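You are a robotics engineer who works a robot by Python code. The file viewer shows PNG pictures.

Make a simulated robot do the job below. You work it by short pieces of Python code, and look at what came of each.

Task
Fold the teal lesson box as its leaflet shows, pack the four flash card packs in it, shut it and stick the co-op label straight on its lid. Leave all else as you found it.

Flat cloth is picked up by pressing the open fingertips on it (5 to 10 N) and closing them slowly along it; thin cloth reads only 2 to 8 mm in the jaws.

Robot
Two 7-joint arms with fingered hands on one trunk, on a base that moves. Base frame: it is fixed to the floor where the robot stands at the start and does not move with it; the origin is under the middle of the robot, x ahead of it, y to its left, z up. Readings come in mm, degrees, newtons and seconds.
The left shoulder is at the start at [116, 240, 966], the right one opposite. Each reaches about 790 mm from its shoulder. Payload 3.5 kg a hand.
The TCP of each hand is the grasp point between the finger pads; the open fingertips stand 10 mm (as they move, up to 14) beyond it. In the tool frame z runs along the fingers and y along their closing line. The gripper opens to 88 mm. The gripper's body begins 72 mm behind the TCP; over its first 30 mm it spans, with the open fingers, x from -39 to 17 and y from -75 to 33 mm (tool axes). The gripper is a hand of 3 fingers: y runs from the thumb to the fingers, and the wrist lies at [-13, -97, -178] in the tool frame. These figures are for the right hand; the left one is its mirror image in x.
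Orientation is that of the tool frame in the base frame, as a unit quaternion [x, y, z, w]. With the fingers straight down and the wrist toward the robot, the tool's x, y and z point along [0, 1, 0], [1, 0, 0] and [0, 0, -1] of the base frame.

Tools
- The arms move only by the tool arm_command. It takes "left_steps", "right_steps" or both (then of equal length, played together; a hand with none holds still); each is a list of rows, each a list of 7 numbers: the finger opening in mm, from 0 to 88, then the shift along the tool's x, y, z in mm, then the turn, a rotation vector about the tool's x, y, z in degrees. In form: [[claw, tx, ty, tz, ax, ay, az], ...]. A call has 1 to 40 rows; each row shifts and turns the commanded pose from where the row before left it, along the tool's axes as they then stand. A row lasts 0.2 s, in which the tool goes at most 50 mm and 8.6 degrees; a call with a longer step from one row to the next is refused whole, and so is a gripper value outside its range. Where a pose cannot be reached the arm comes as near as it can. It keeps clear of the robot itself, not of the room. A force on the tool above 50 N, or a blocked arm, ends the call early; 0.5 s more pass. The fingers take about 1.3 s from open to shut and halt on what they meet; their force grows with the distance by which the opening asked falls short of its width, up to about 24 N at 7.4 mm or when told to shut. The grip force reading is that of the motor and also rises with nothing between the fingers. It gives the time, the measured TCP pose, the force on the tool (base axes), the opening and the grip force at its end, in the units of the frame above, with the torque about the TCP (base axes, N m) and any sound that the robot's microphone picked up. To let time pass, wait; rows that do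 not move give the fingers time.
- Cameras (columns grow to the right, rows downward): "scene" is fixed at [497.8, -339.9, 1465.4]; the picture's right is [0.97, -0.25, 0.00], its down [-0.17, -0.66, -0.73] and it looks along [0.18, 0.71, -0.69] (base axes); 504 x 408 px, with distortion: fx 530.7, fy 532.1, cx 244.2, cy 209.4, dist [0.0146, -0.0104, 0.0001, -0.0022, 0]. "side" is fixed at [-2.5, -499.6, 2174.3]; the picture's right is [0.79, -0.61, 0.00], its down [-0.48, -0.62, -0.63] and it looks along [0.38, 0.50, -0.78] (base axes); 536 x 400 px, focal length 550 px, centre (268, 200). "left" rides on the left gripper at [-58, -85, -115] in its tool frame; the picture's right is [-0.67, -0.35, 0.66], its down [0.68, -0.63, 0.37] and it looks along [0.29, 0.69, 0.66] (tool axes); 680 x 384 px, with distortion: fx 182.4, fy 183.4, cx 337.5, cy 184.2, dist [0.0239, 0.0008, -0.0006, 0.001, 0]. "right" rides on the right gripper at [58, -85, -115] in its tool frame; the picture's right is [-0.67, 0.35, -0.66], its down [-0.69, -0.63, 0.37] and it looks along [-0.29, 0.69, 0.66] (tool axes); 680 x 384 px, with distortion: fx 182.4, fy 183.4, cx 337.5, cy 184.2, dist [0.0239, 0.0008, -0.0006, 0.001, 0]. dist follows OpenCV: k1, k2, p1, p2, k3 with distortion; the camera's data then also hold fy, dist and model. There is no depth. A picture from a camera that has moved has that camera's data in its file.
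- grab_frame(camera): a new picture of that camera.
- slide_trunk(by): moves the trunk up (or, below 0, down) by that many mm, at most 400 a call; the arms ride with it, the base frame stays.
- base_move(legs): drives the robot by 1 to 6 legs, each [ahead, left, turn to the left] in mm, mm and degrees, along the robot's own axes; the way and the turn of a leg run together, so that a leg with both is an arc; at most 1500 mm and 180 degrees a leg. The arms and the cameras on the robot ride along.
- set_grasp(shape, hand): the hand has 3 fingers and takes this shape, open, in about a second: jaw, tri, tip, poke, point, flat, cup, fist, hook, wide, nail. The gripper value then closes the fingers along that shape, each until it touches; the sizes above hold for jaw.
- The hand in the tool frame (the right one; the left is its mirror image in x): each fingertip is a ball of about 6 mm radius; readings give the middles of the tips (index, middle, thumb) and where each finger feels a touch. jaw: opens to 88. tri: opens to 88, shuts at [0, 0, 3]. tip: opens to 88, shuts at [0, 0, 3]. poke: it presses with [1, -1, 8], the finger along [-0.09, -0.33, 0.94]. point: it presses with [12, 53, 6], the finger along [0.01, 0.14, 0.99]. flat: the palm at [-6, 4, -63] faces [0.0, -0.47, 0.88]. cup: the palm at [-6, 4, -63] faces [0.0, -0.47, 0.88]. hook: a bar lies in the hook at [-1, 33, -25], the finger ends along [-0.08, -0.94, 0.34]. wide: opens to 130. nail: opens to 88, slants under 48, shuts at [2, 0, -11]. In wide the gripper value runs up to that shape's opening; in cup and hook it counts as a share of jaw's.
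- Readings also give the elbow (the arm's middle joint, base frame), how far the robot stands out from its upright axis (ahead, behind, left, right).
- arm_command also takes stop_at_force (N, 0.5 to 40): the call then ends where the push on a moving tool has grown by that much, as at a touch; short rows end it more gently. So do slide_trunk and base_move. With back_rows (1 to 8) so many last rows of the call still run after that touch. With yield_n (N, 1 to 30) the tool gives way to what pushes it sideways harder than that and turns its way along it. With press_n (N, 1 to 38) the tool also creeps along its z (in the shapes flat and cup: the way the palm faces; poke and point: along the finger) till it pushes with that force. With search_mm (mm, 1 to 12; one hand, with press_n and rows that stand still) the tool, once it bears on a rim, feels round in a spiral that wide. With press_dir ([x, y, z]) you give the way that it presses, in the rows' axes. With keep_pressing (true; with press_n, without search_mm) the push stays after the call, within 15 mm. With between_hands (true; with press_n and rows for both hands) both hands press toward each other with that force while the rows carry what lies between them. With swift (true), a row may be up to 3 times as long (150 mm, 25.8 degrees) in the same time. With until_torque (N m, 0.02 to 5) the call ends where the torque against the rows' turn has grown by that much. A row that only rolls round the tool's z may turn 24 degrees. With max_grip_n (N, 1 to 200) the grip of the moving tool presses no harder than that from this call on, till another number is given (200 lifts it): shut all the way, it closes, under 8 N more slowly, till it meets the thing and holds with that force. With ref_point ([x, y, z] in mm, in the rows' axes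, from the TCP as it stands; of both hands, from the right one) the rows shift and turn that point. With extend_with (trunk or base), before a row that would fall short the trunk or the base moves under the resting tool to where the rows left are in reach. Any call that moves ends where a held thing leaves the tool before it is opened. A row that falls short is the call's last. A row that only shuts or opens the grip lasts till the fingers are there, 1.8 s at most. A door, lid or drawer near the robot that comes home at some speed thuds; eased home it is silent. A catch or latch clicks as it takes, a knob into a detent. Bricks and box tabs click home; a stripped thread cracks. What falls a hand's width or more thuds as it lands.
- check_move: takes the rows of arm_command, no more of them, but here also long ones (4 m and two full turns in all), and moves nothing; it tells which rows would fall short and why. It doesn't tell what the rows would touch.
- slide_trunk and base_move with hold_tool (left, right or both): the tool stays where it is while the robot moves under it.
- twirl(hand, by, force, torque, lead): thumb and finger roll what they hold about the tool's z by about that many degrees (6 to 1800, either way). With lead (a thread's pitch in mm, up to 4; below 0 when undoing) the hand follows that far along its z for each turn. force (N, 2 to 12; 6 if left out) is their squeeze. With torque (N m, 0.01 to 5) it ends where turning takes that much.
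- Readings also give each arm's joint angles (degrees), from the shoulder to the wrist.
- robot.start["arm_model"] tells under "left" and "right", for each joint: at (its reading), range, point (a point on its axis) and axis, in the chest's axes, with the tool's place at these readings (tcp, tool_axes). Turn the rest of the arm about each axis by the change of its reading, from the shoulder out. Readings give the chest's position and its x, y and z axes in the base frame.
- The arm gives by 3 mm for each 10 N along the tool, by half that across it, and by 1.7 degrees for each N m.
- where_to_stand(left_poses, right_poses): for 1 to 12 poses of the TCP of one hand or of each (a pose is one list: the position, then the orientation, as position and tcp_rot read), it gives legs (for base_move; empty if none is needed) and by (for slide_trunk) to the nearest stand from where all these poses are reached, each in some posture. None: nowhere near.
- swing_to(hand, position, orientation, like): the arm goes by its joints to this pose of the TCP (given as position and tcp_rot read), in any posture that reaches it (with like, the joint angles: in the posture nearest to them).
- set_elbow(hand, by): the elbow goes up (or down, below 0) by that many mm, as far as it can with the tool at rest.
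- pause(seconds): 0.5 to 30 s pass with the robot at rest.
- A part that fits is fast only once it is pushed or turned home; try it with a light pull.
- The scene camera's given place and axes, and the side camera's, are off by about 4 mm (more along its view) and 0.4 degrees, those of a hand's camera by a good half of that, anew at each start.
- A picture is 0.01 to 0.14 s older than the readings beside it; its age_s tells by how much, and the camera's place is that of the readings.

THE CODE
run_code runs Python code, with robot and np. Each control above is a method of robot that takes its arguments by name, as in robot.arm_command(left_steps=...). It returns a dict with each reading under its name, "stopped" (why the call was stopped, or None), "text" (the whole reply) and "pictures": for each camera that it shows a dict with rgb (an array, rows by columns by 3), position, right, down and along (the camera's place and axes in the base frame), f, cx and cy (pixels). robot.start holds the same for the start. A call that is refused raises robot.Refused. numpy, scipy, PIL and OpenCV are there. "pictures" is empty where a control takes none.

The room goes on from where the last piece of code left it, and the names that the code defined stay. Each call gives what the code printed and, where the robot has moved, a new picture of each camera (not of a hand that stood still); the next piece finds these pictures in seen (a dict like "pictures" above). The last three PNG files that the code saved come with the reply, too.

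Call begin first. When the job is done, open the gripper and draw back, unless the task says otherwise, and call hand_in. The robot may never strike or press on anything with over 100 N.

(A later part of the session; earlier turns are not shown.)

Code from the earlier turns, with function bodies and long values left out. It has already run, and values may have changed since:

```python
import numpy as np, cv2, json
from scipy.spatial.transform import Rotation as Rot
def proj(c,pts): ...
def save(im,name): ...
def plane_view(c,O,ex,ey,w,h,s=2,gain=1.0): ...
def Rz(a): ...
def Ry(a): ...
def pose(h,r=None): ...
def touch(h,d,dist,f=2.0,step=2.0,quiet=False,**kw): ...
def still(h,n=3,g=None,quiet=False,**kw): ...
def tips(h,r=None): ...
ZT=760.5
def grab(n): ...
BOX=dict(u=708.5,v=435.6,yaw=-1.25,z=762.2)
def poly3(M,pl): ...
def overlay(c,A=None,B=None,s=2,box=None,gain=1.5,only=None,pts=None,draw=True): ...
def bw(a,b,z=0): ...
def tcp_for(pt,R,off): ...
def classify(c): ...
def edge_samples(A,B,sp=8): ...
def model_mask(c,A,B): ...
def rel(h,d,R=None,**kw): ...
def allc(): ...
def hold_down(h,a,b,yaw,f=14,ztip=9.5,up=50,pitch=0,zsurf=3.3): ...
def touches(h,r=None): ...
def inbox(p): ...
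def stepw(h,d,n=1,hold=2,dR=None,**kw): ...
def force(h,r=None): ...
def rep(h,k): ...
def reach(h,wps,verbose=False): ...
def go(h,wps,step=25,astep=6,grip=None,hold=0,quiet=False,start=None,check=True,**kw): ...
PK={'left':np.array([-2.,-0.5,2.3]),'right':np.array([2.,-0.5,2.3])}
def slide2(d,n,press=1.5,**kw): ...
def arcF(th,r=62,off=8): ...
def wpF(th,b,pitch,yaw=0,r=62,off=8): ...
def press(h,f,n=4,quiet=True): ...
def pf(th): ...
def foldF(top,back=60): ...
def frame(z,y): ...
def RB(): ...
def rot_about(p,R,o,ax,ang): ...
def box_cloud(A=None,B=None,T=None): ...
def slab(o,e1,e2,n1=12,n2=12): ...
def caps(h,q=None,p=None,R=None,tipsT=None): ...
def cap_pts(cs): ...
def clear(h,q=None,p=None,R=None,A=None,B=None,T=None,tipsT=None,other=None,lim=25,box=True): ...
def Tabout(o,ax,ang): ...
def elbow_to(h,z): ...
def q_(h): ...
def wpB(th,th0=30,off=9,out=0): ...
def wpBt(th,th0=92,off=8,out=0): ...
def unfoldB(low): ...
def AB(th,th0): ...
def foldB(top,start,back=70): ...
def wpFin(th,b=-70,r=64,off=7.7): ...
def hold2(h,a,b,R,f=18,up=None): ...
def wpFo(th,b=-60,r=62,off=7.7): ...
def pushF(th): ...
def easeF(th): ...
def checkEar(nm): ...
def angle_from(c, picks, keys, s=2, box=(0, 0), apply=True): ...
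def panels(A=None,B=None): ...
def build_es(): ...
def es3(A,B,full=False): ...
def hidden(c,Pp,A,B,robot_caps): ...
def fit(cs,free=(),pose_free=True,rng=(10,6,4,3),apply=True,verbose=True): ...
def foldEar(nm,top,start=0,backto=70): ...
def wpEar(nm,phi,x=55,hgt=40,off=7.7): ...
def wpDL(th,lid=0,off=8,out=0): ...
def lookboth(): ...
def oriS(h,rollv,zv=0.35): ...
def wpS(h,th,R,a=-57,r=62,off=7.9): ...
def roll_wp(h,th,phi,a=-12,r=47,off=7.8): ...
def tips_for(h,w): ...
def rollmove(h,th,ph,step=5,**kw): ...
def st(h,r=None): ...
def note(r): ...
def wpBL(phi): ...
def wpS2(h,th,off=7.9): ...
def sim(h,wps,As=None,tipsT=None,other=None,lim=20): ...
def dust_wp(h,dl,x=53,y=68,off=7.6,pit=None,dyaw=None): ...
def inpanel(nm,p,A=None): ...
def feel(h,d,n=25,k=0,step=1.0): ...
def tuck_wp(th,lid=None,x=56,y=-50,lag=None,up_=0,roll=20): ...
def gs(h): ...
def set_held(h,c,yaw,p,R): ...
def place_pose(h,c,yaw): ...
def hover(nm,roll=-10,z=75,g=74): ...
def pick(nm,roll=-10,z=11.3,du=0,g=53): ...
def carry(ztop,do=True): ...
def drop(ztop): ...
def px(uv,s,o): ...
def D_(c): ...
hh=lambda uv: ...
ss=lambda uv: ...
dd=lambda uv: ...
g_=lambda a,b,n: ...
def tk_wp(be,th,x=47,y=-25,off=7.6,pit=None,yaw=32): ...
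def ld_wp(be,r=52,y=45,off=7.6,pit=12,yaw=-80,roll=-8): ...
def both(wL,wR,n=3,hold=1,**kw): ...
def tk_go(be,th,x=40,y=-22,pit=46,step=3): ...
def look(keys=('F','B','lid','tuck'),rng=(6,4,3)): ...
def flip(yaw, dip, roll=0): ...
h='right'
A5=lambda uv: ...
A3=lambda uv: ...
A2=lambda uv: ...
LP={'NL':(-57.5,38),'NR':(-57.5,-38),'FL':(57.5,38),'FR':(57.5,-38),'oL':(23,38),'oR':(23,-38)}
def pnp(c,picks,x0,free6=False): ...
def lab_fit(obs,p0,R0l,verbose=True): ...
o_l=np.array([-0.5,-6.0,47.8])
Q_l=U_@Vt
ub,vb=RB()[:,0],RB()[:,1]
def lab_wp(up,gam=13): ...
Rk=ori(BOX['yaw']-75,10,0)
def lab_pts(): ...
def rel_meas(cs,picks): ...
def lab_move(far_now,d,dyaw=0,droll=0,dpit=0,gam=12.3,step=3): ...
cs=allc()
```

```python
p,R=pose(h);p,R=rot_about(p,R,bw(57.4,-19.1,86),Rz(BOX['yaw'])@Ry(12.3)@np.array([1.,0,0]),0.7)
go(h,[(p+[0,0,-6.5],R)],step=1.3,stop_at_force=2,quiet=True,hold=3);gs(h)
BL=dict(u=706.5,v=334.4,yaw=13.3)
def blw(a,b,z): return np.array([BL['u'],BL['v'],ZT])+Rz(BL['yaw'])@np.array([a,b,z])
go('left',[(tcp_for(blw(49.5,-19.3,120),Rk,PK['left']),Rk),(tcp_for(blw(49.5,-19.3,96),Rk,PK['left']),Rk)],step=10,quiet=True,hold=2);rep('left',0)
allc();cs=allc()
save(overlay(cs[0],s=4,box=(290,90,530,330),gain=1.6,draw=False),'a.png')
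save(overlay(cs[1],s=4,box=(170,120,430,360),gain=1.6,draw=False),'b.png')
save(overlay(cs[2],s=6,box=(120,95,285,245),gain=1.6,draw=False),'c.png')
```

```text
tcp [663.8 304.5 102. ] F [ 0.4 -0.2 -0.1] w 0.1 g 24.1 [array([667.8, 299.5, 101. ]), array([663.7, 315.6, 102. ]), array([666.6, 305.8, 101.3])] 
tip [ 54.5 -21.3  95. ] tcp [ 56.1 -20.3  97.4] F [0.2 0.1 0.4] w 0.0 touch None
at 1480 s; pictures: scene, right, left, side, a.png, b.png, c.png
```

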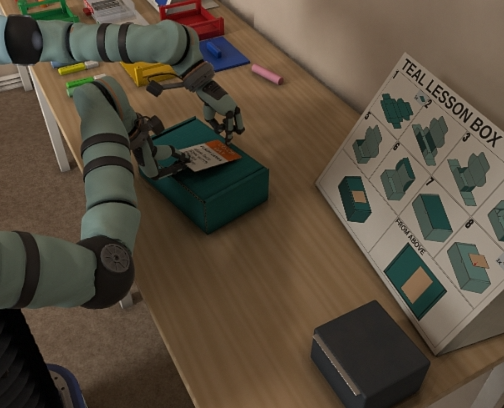

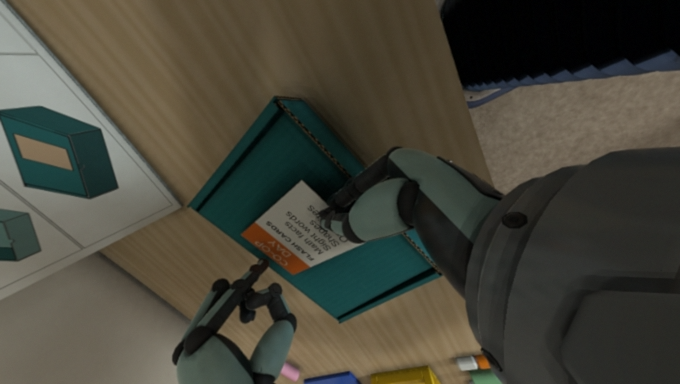

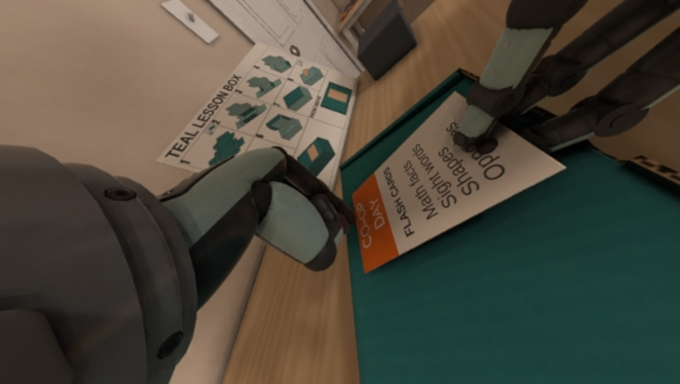

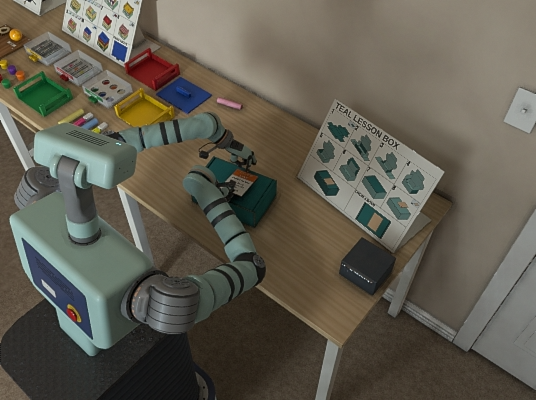

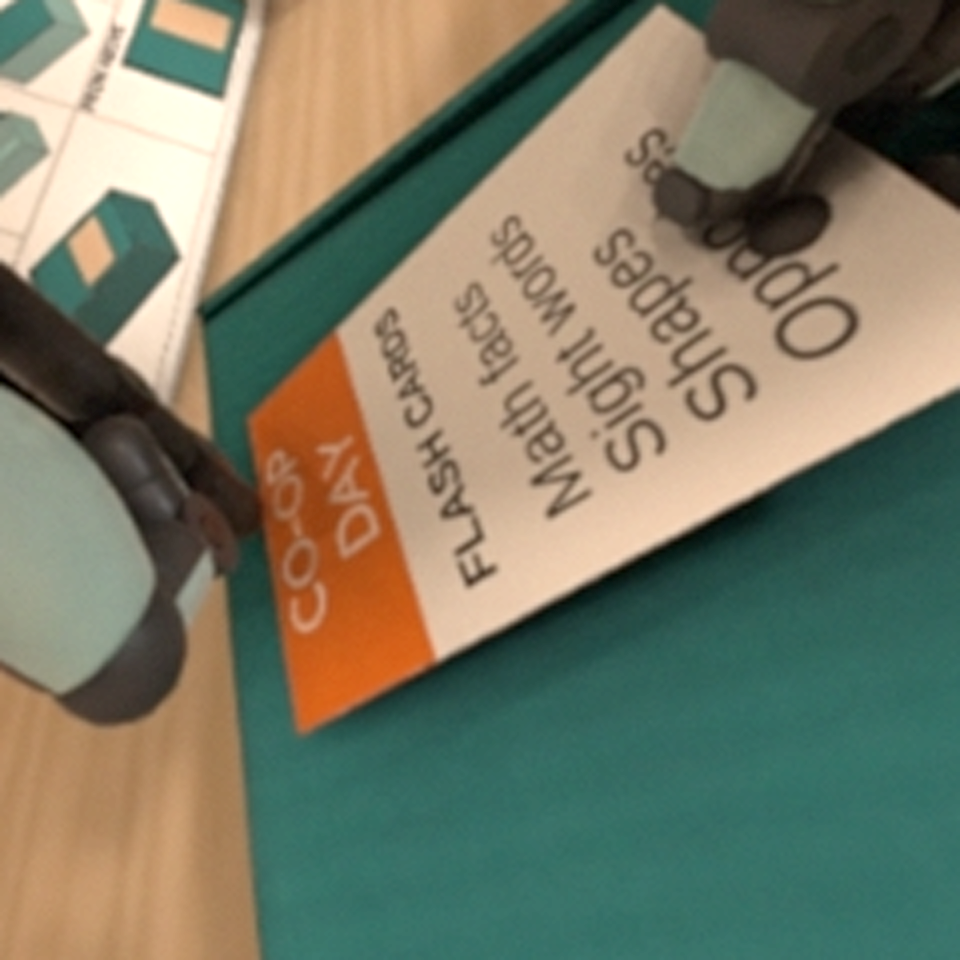

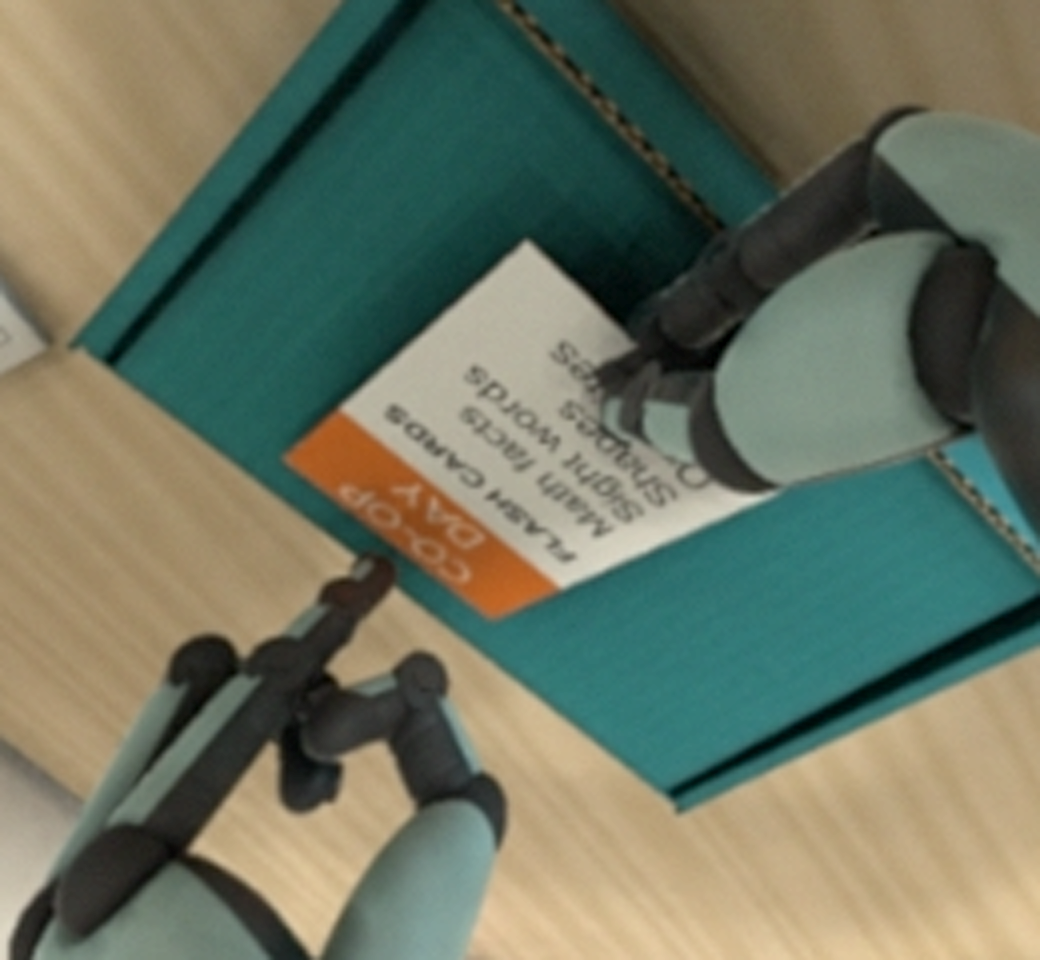

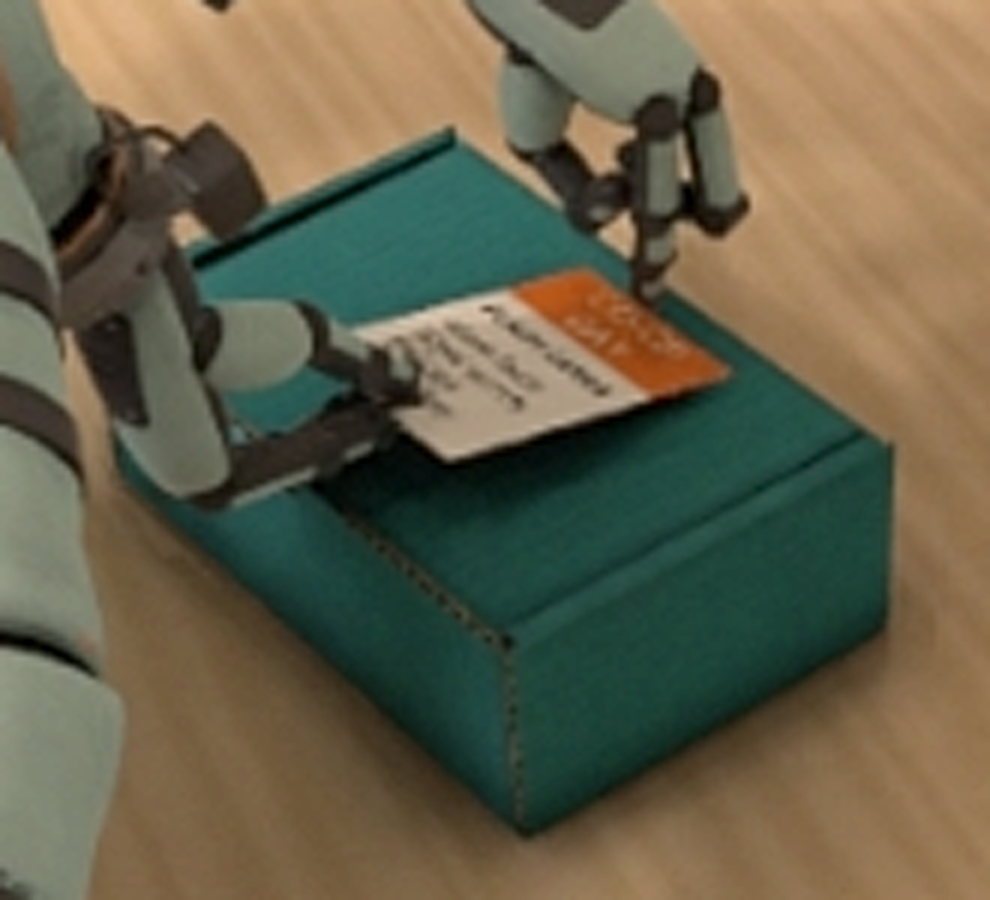

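```python
stepw('left',-ub*4.5+vb*1,2,1)
touch('left',(0,0,-1),13,1.5,0.8,quiet=True);rep('left',0);gs(h)
press('left',3.5);rep('left',0);gs(h)
allc();cs=allc()
save(overlay(cs[0],s=3,box=(290,60,600,330),gain=1.6,draw=False),'a.png')
save(overlay(cs[1],s=4,box=(170,120,430,360),gain=1.6,draw=False),'b.png')
```

```text
tip [ 50.1 -18.   87.5] tcp [ 52.6 -18.5  89.6] F [-0.1 -0.2 -0.5] w 0.0 touch None stopped in row 12 (left hand): the force on the tool changed by as much as was asked; the commanded pose now lies on the row's line, as far along as the tool got
tcp [663.9 304.4 102. ] F [-0.5 -0.6  0.2] w 0.1 g 24.0 [array([668.3, 300. , 102. ]), array([663.8, 315.7, 101.2]), array([666.6, 306.1, 101.3])] stopped in row 12 (left hand): the force on the tool changed by as much as was asked; the commanded pose now lies on the row's line, as far along as the tool got
tip [ 50.4 -21.   86.6] tcp [ 51.6 -19.3  89.7] F [0.3 0.2 3.4] w 0.0 touch [ 49.3 -25.7  82.9] 
tcp [663.6 304.5 102.1] F [-0.1  0.1 -0.4] w 0.1 g 23.7 [array([667.6, 300.3, 100.8]), array([664.5, 315.8, 102.3]), array([666.3, 305.9, 101.7])]
at 1485 s; pictures: scene, left, side, a.png, b.png
```

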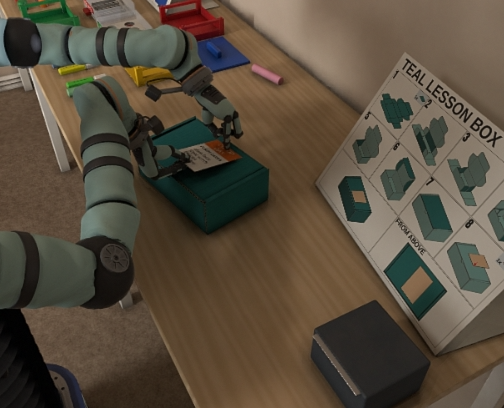

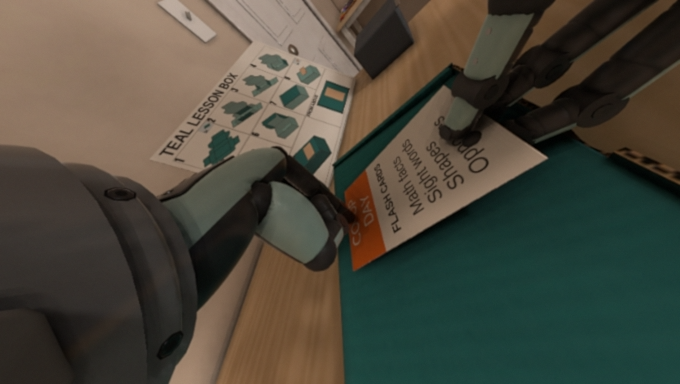

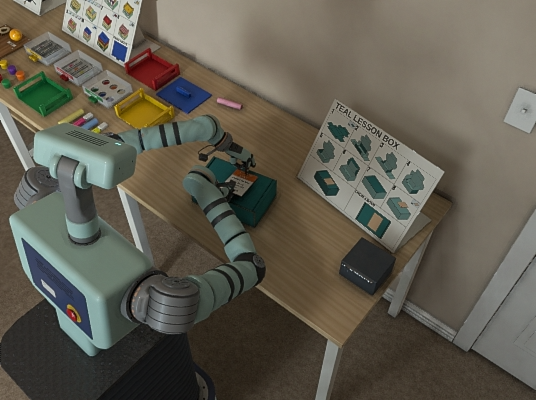

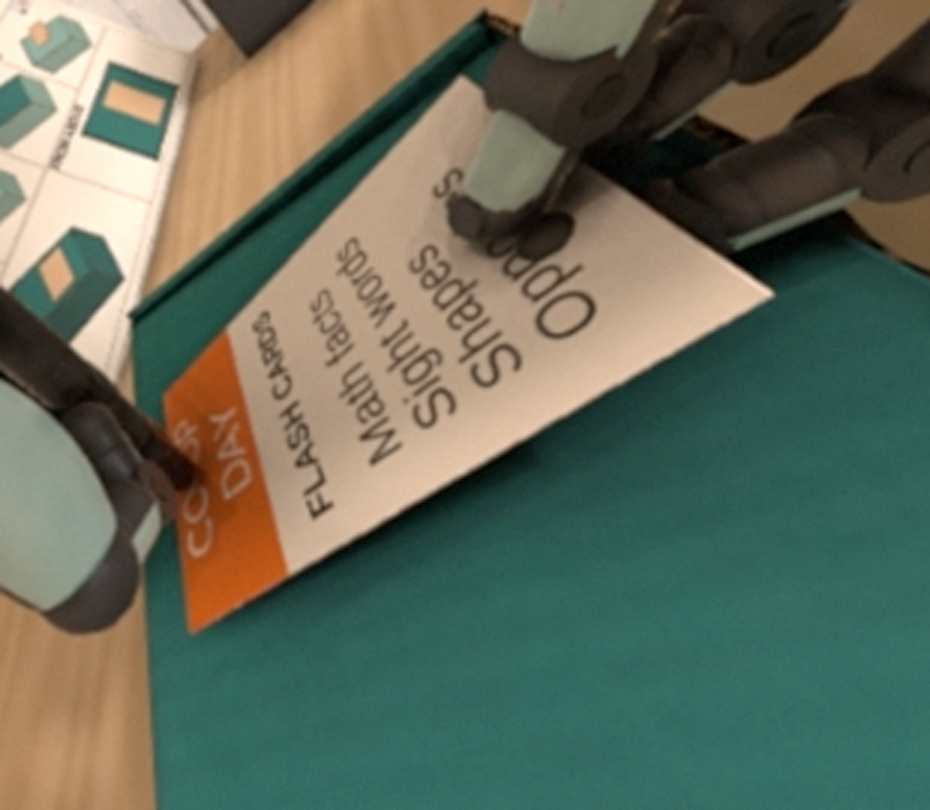

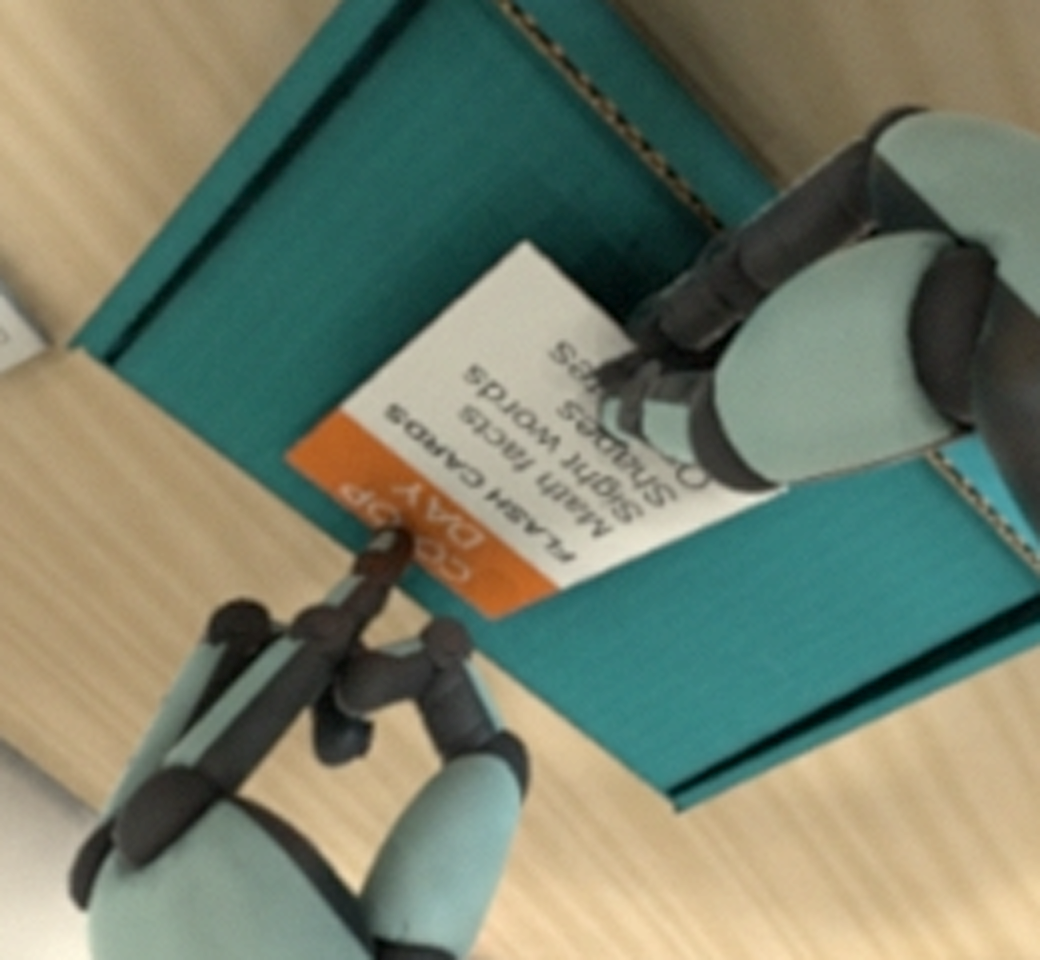

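```python
still(h,4,g=7,quiet=True);gs(h);rep('left',0)
p,R=pose(h)
go(h,[(p-ub*10+[0,0,0.5],R)],step=2,quiet=True,hold=1);gs(h);rep('left',0)
go(h,[(p-ub*24+[0,0,1.5],R)],step=2,quiet=True,hold=3);gs(h);rep('left',0)
allc();cs=allc()
save(overlay(cs[0],s=3,box=(290,60,600,330),gain=1.6,draw=False),'a.png')
save(overlay(cs[1],s=4,box=(170,120,430,360),gain=1.6,draw=False),'b.png')
```

```text
tcp [663.7 306.5 103.1] F [-0.6  1.8  2. ] w 6.4 g 0.2 [None, array([632.7, 302.8,  78. ]), None] 
tip [ 49.8 -17.5  86.4] tcp [ 51.7 -17.4  88.4] F [ 0.6 -0.4  2.1] w 0.0 touch [ 48.9 -21.8  81.8] 
tcp [654.4 301.5 102.6] F [-0.5  0.   0.8] w 6.8 g 0.1 [None, None, None] 
tip [ 49.6 -18.5  83.5] tcp [ 51.6 -18.7  86.2] F [-1.2  1.6  4.9] w 0.0 touch [ 48.5 -22.4  78.8] 
tcp [638.4 302.1 104.9] F [ 0.2 -0.   0.3] w 6.8 g 0.0 [None, None, None] 
tip [ 51.6 -20.1  84.7] tcp [ 52.4 -16.7  87.1] F [-1.6  1.1  3.5] w 0.0 touch [ 50.2 -24.2  78.4]
at 1491 s; pictures: scene, right, side, a.png, b.png
```

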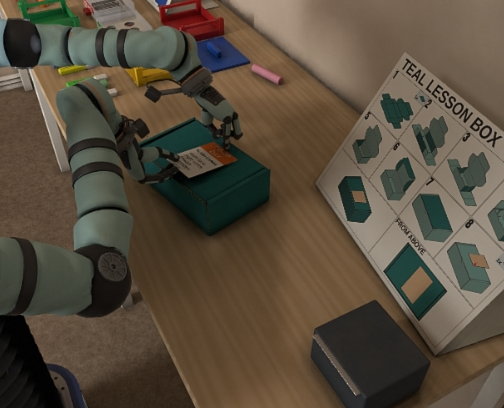

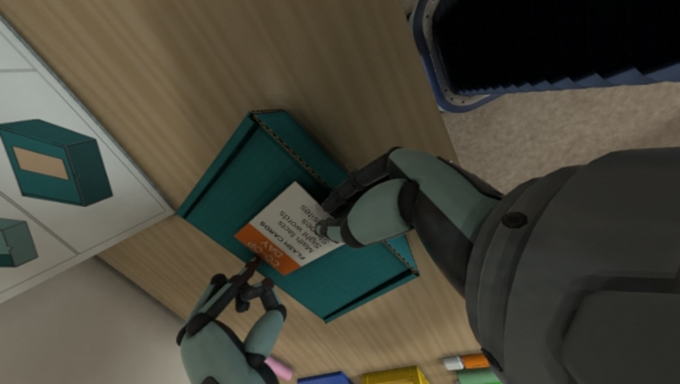

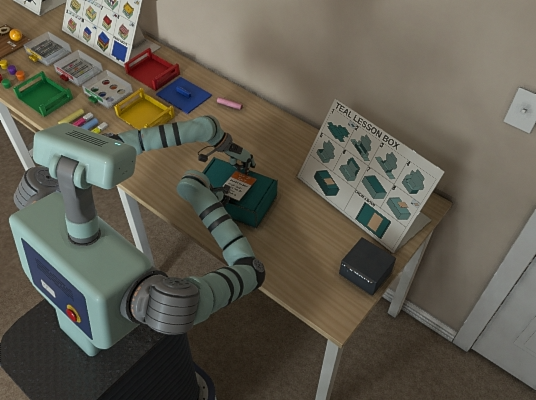

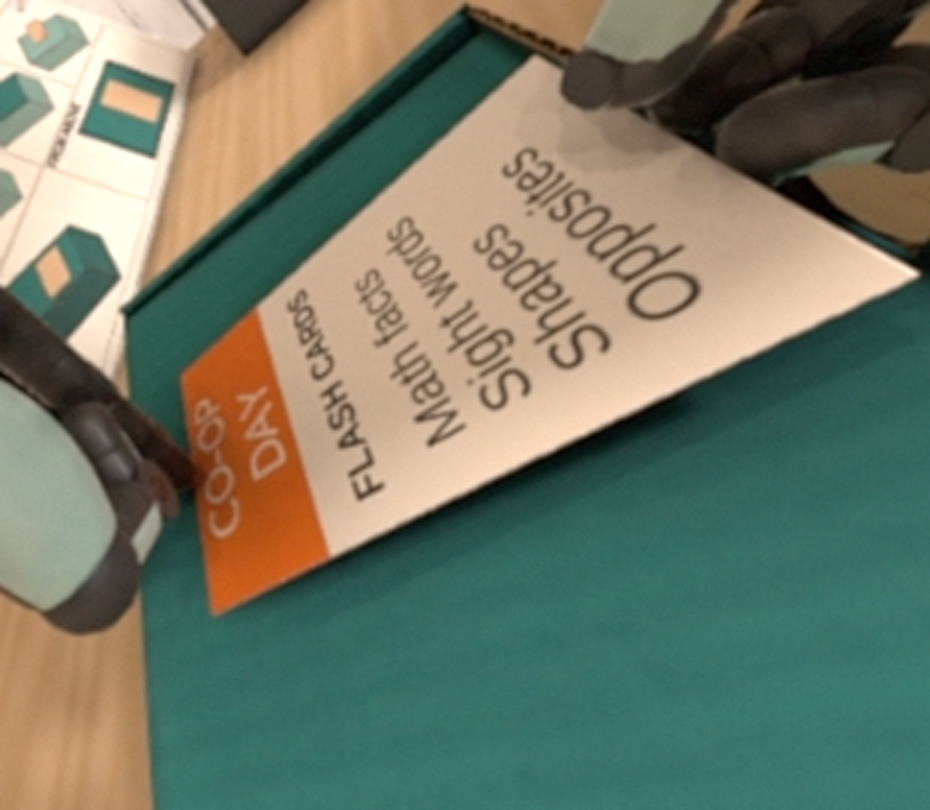

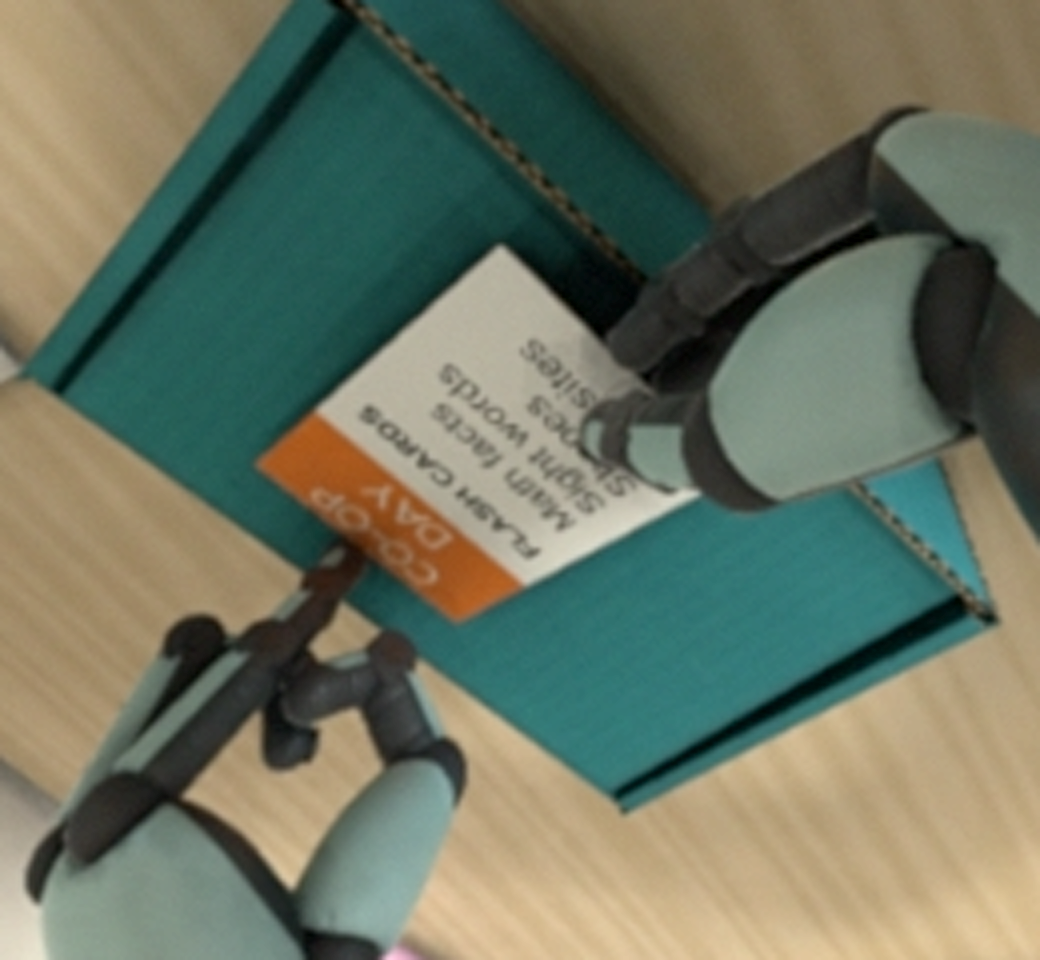

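```python
pk={0:(3,(290,60),{'NR':(533,54),'NL':(921,272),'FL':(213,616),'FR':(180,378),'oR':(256,308),'oL':(331,556)}),
 1:(4,(170,120),{'NR':(501,243),'FR':(256,463),'FL':(458,624),'oR':(317,411),'oL':(526,586)})}
rel_meas(cs,pk)
for k,(s,o,pp_) in pk.items():
    p,R=pose('right');pl,Rl=lab_fit([(cs[k],n,px(uv,s,o)) for n,uv in pp_.items()],p+R@o_l,R@Q_l)
    hh_='left' if k==0 else 'right'
    print('tips of',hh_,'in label frame',[(Rl.T@(t-pl)).round(1).tolist() for t in tips(hh_)])
save(overlay(cs[2],s=6,box=(120,95,285,245),gain=1.6,draw=False),'c.png')
```

```text
fit u 704.7(0.3) v 331.9(0.5) yaw 14.5(0.2) n [40] med 0.21
  cam 0 far [ 48.2 -18.6  78.8] near [-65.7 -15.3  94.6] ypr [-1.6  7.9 -0.6] maxres 0.5
fit u 701.8(0.3) v 327.0(0.4) yaw 14.5(0.3) n [121] med 0.7
  cam 1 far [ 48.6 -15.8  77.7] near [-65.2 -12.5  93.9] ypr [-1.6  8.1  0.5] maxres 0.2
centre [700.4 313.3  86.7] ypr [12.9  7.9 -0.6] res [ 0.4 -0.  -0.2 -0.1  0.   0.2 -0.  -0.3 -0.2  0.1  0.1  0.3]
tips of left in label frame [[58.7, -0.9, 6.1], [58.6, 13.7, 46.6], [47.9, 8.4, 40.4]]
centre [697.3 311.2  85.8] ypr [12.9  8.1  0.5] res [ 0.  -0.   0.2  0.2 -0.2 -0.2 -0.2 -0.2  0.2  0.1]
tips of right in label frame [[-61.2, -0.5, 0.2], [-61.0, 13.2, -0.8], [-55.6, 4.4, 18.4]]
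at 1491 s; pictures: c.png
```

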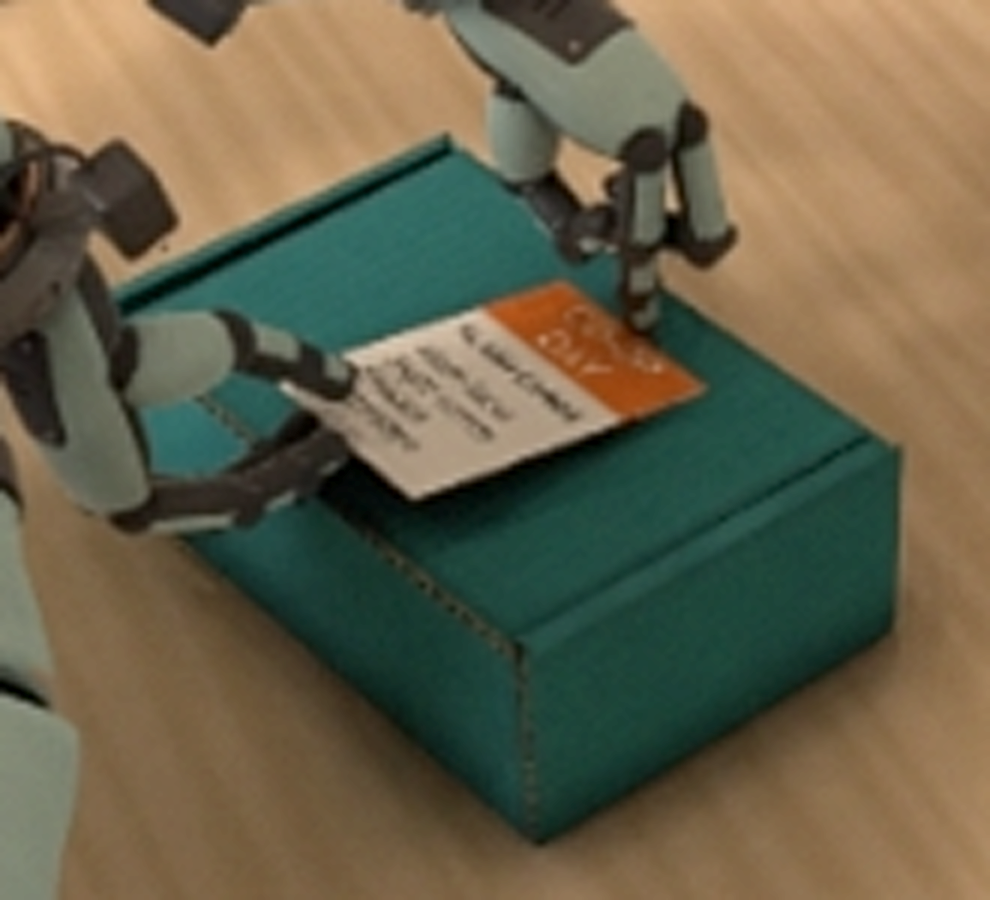

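```python
BOX.update(u=703.2,v=329.8,yaw=14.4);ub,vb=RB()[:,0],RB()[:,1]
p,R=pose(h);T_=tips(h);bc=(T_[0]+T_[1])/2;print('ball',inbox(bc))
p1,R1=rot_about(p,R,bc,vb,9)
go(h,[(p1+[0,0,-3.5],R1)],step=1.5,astep=1.5,stop_at_force=2,quiet=True,hold=2);gs(h);print('ball',inbox((tips(h)[0]+tips(h)[1])/2))
grab('left');c=grab('left');save(overlay(c,s=3,box=(290,60,620,330),gain=1.6,draw=False),'a.png')
grab('scene');save(overlay(grab('scene'),s=6,box=(120,95,285,245),gain=1.6,draw=False),'c.png')
```

```text
ball [-70.7  -8.6  94.2]
tcp [640.9 302.5 101.1] F [-0.2  0.  -0.2] w 6.8 g 0.1 [None, None, None] 
ball [-69.7  -9.5  91. ]
at 1493 s; pictures: scene, right, side, a.png, c.png
```

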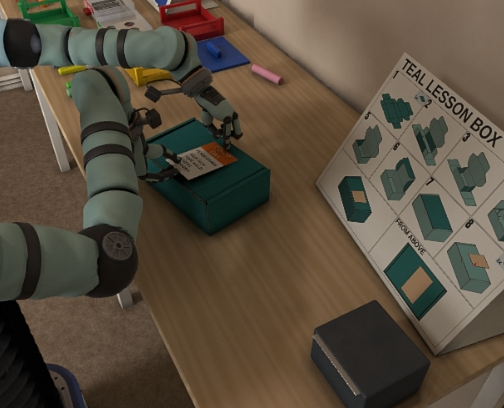

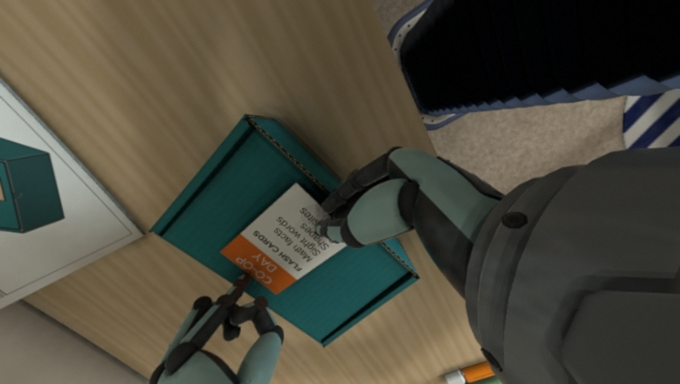

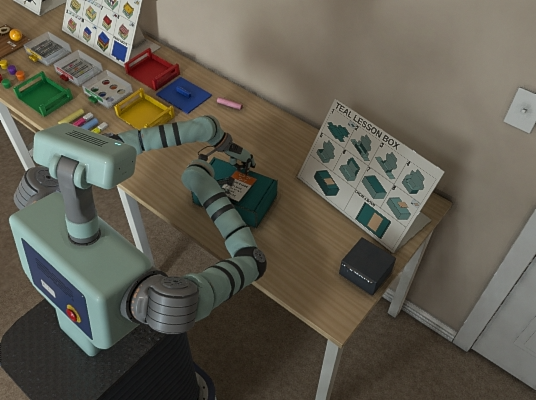

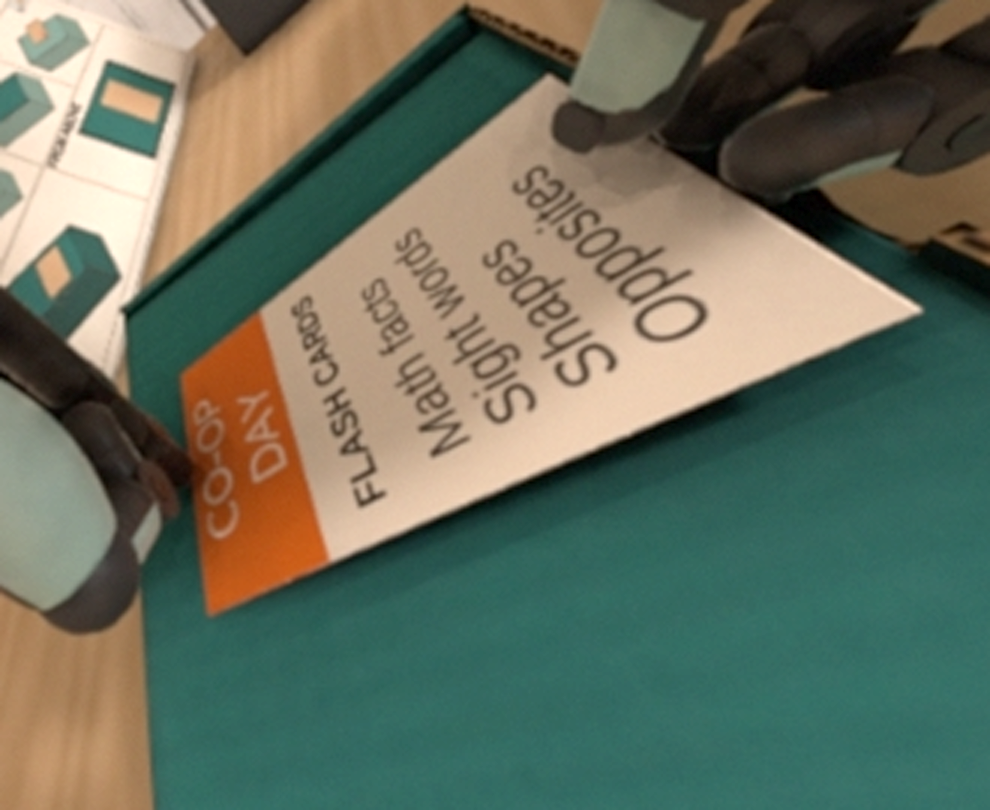

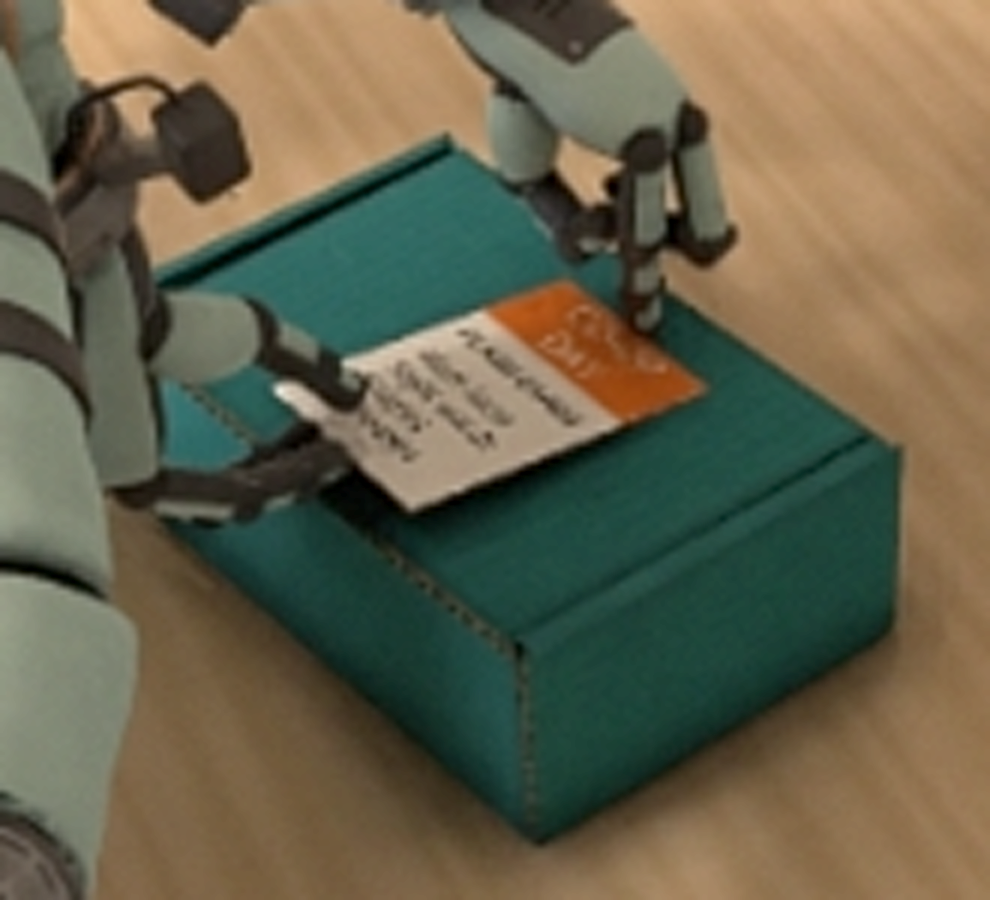

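```python
cs=allc(); cs=allc()
for h in ['left','right']:
    print(h, rep(h,0))
    print(tips(h))
print(BOX)
```

```text
tip [ 53.3 -18.2  84.8] tcp [ 53.1 -14.4  87.1] F [-1.2  1.5  4.2] w 0.0 touch [ 50.9 -22.9  79.4] 
left [758.2 320.3 839.9]
[[759.3 325.4 845.3]
 [760.2 341.5 885.2]
 [750.2 333.6 880.6]]
tip [-69.9 -17.   91.8] tcp [-67.2 -11.  101.1] F [-0.2  0.  -0.2] w 6.8 touch None 
right None
[[639.7 295.9 852.3]
 [636.3 310.6 850.7]
 [648.7 304.1 867.5]]
{'u': 703.2, 'v': 329.8, 'yaw': 14.4, 'z': 762.2}
at 1493 s; pictures: none, as the robot has not moved
```

```python
from PIL import Image
print([ (c['rgb'].shape) for c in cs])
a=overlay(cs[0],s=2,draw=False,gain=1.2); b=overlay(cs[1],s=2,draw=False,gain=1.2)
Image.fromarray(a).save('l.png');Image.fromarray(b).save('r.png')
uv=proj(cs[2],bw(0,0,78))[0];print(uv)
x,y=int(uv[0]),int(uv[1])
c=overlay(cs[2],s=5,box=(x-90,y-80,x+90,y+80),draw=False,gain=1.2)
Image.fromarray(c).save('s.png')
```

```text
[(384, 680, 3), (384, 680, 3), (408, 504, 3), (400, 536, 3)]
[200.  157.1]
at 1493 s; pictures: l.png, r.png, s.png
```

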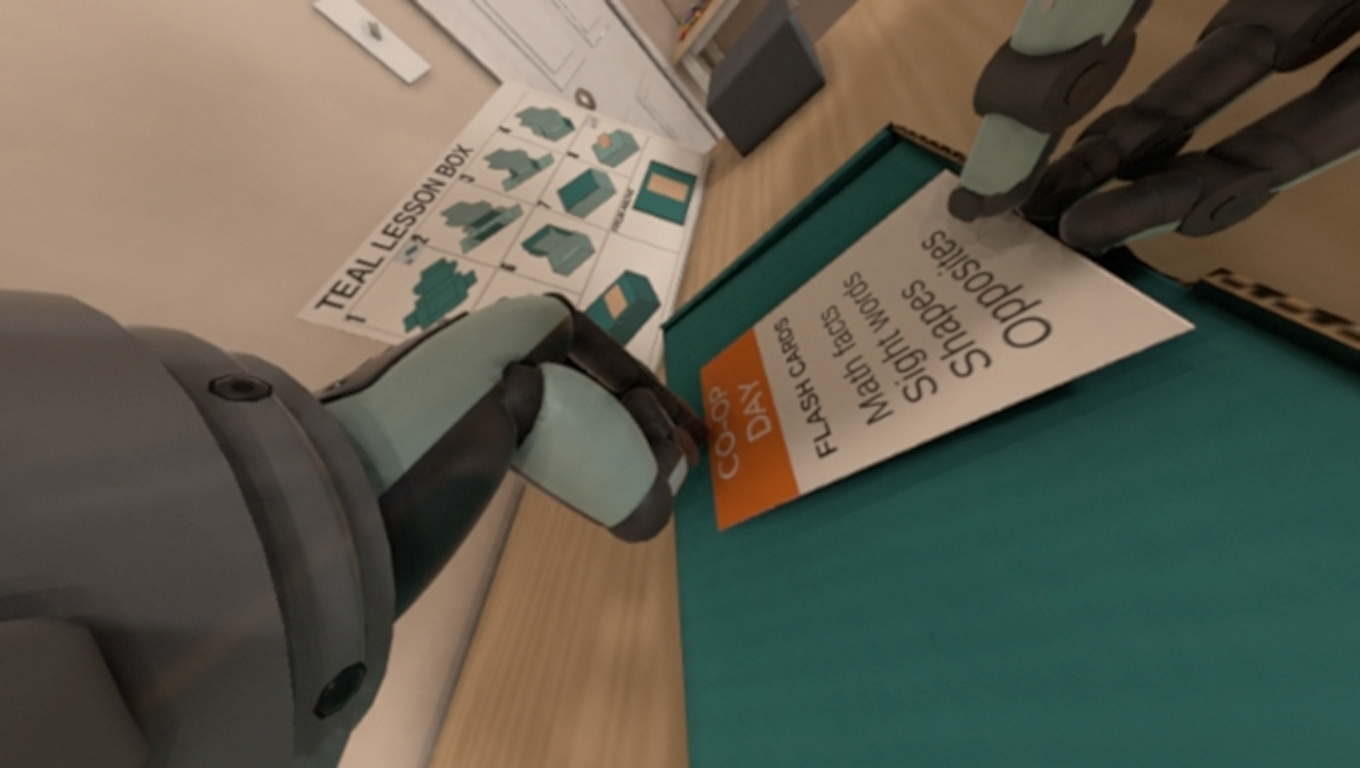

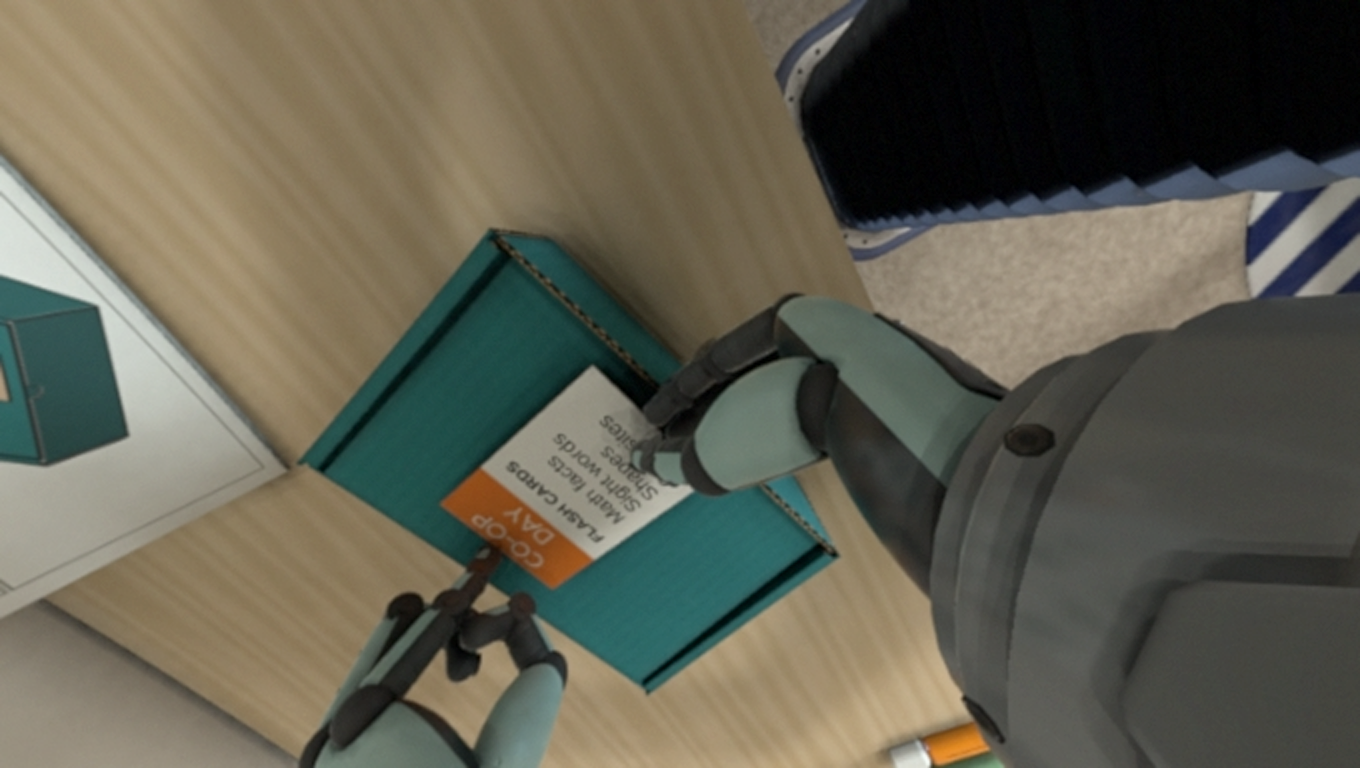

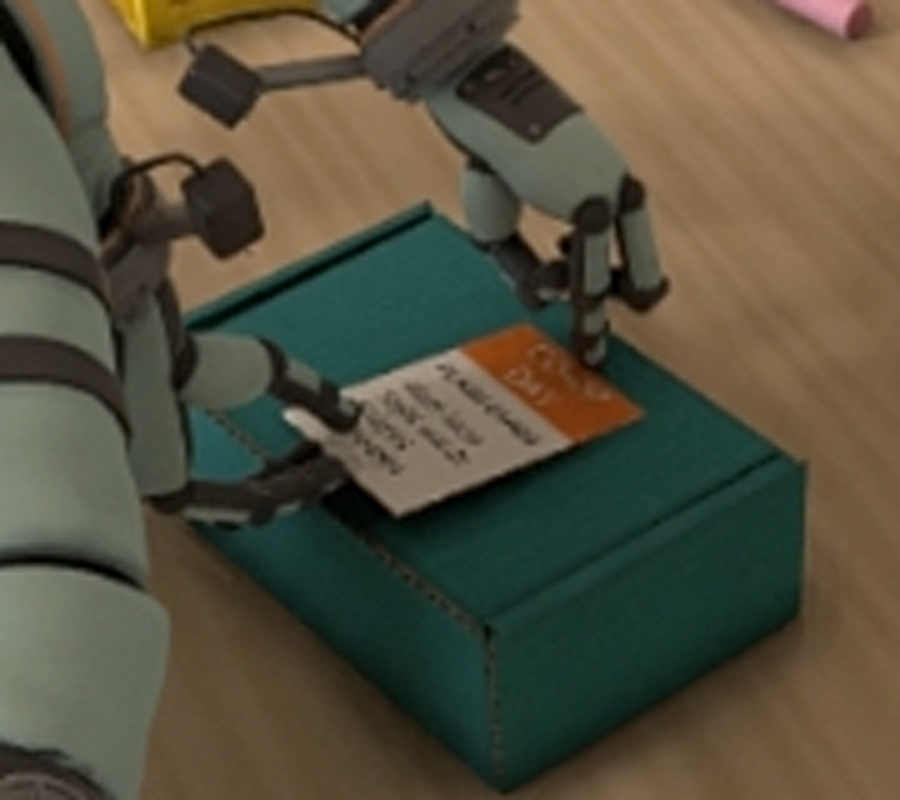

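```python
print(ub,vb)
def st():
    for h in ['left','right']:
        print(h,'tips',np.array([inbox(t) for t in tips(h)]).round(1).tolist(),'F',force(h).round(1),'touch',[None if t is None else inbox(t).round(1).tolist() for t in touches(h)])
for i in range(3):
    r=stepw('right',ub*2+[0,0,0.3],1,2)
    st()
cs=allc(); cs=allc()
def views(cs,tag=''):
    a=overlay(cs[0],s=4,box=(320,40,640,290),draw=False,gain=1.2)
    b=overlay(cs[1],s=4,box=(140,100,440,360),draw=False,gain=1.2)
    save(a,'l.png');save(b,'r.png')
    c=overlay(cs[2],s=5,box=(110,77,290,237),draw=False,gain=1.2);save(c,'s.png')
views(cs)
```

```text
[1.  0.2 0. ] [-0.2  1.   0. ]
left tips [[53.3, -18.2, 84.8], [58.1, -2.9, 124.7], [46.5, -8.0, 120.1]] F [-0.8  0.9  3.7] touch [[51.1, -23.1, 79.6], None, None]
right tips [[-68.1, -17.7, 92.4], [-67.8, -2.6, 90.8], [-57.4, -12.0, 107.6]] F [-0.4  0.3 -0. ] touch [None, None, None]
left tips [[53.3, -19.1, 84.1], [58.3, -2.9, 124.7], [46.7, -8.0, 120.1]] F [1.4 0.8 3.1] touch [[52.9, -23.1, 79.7], None, None]
right tips [[-66.4, -15.0, 92.0], [-66.8, -2.2, 90.4], [-56.3, -10.8, 107.4]] F [-2.3  0.1  0.6] touch [[-61.5, -16.0, 89.6], [-60.3, -2.8, 88.4], None]
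left tips [[53.1, -19.6, 85.0], [57.9, -3.3, 125.6], [46.4, -8.5, 121.0]] F [4.9 1.5 3.5] touch [[53.0, -24.8, 80.0], None, None]
right tips [[-67.2, -15.4, 92.9], [-67.7, -2.4, 90.6], [-56.9, -10.4, 107.3]] F [-6.8 -0.7  0.4] touch [[-62.7, -15.8, 88.8], [-61.4, -2.7, 89.3], None]
at 1497 s; pictures: scene, right, side, l.png, r.png, s.png
```

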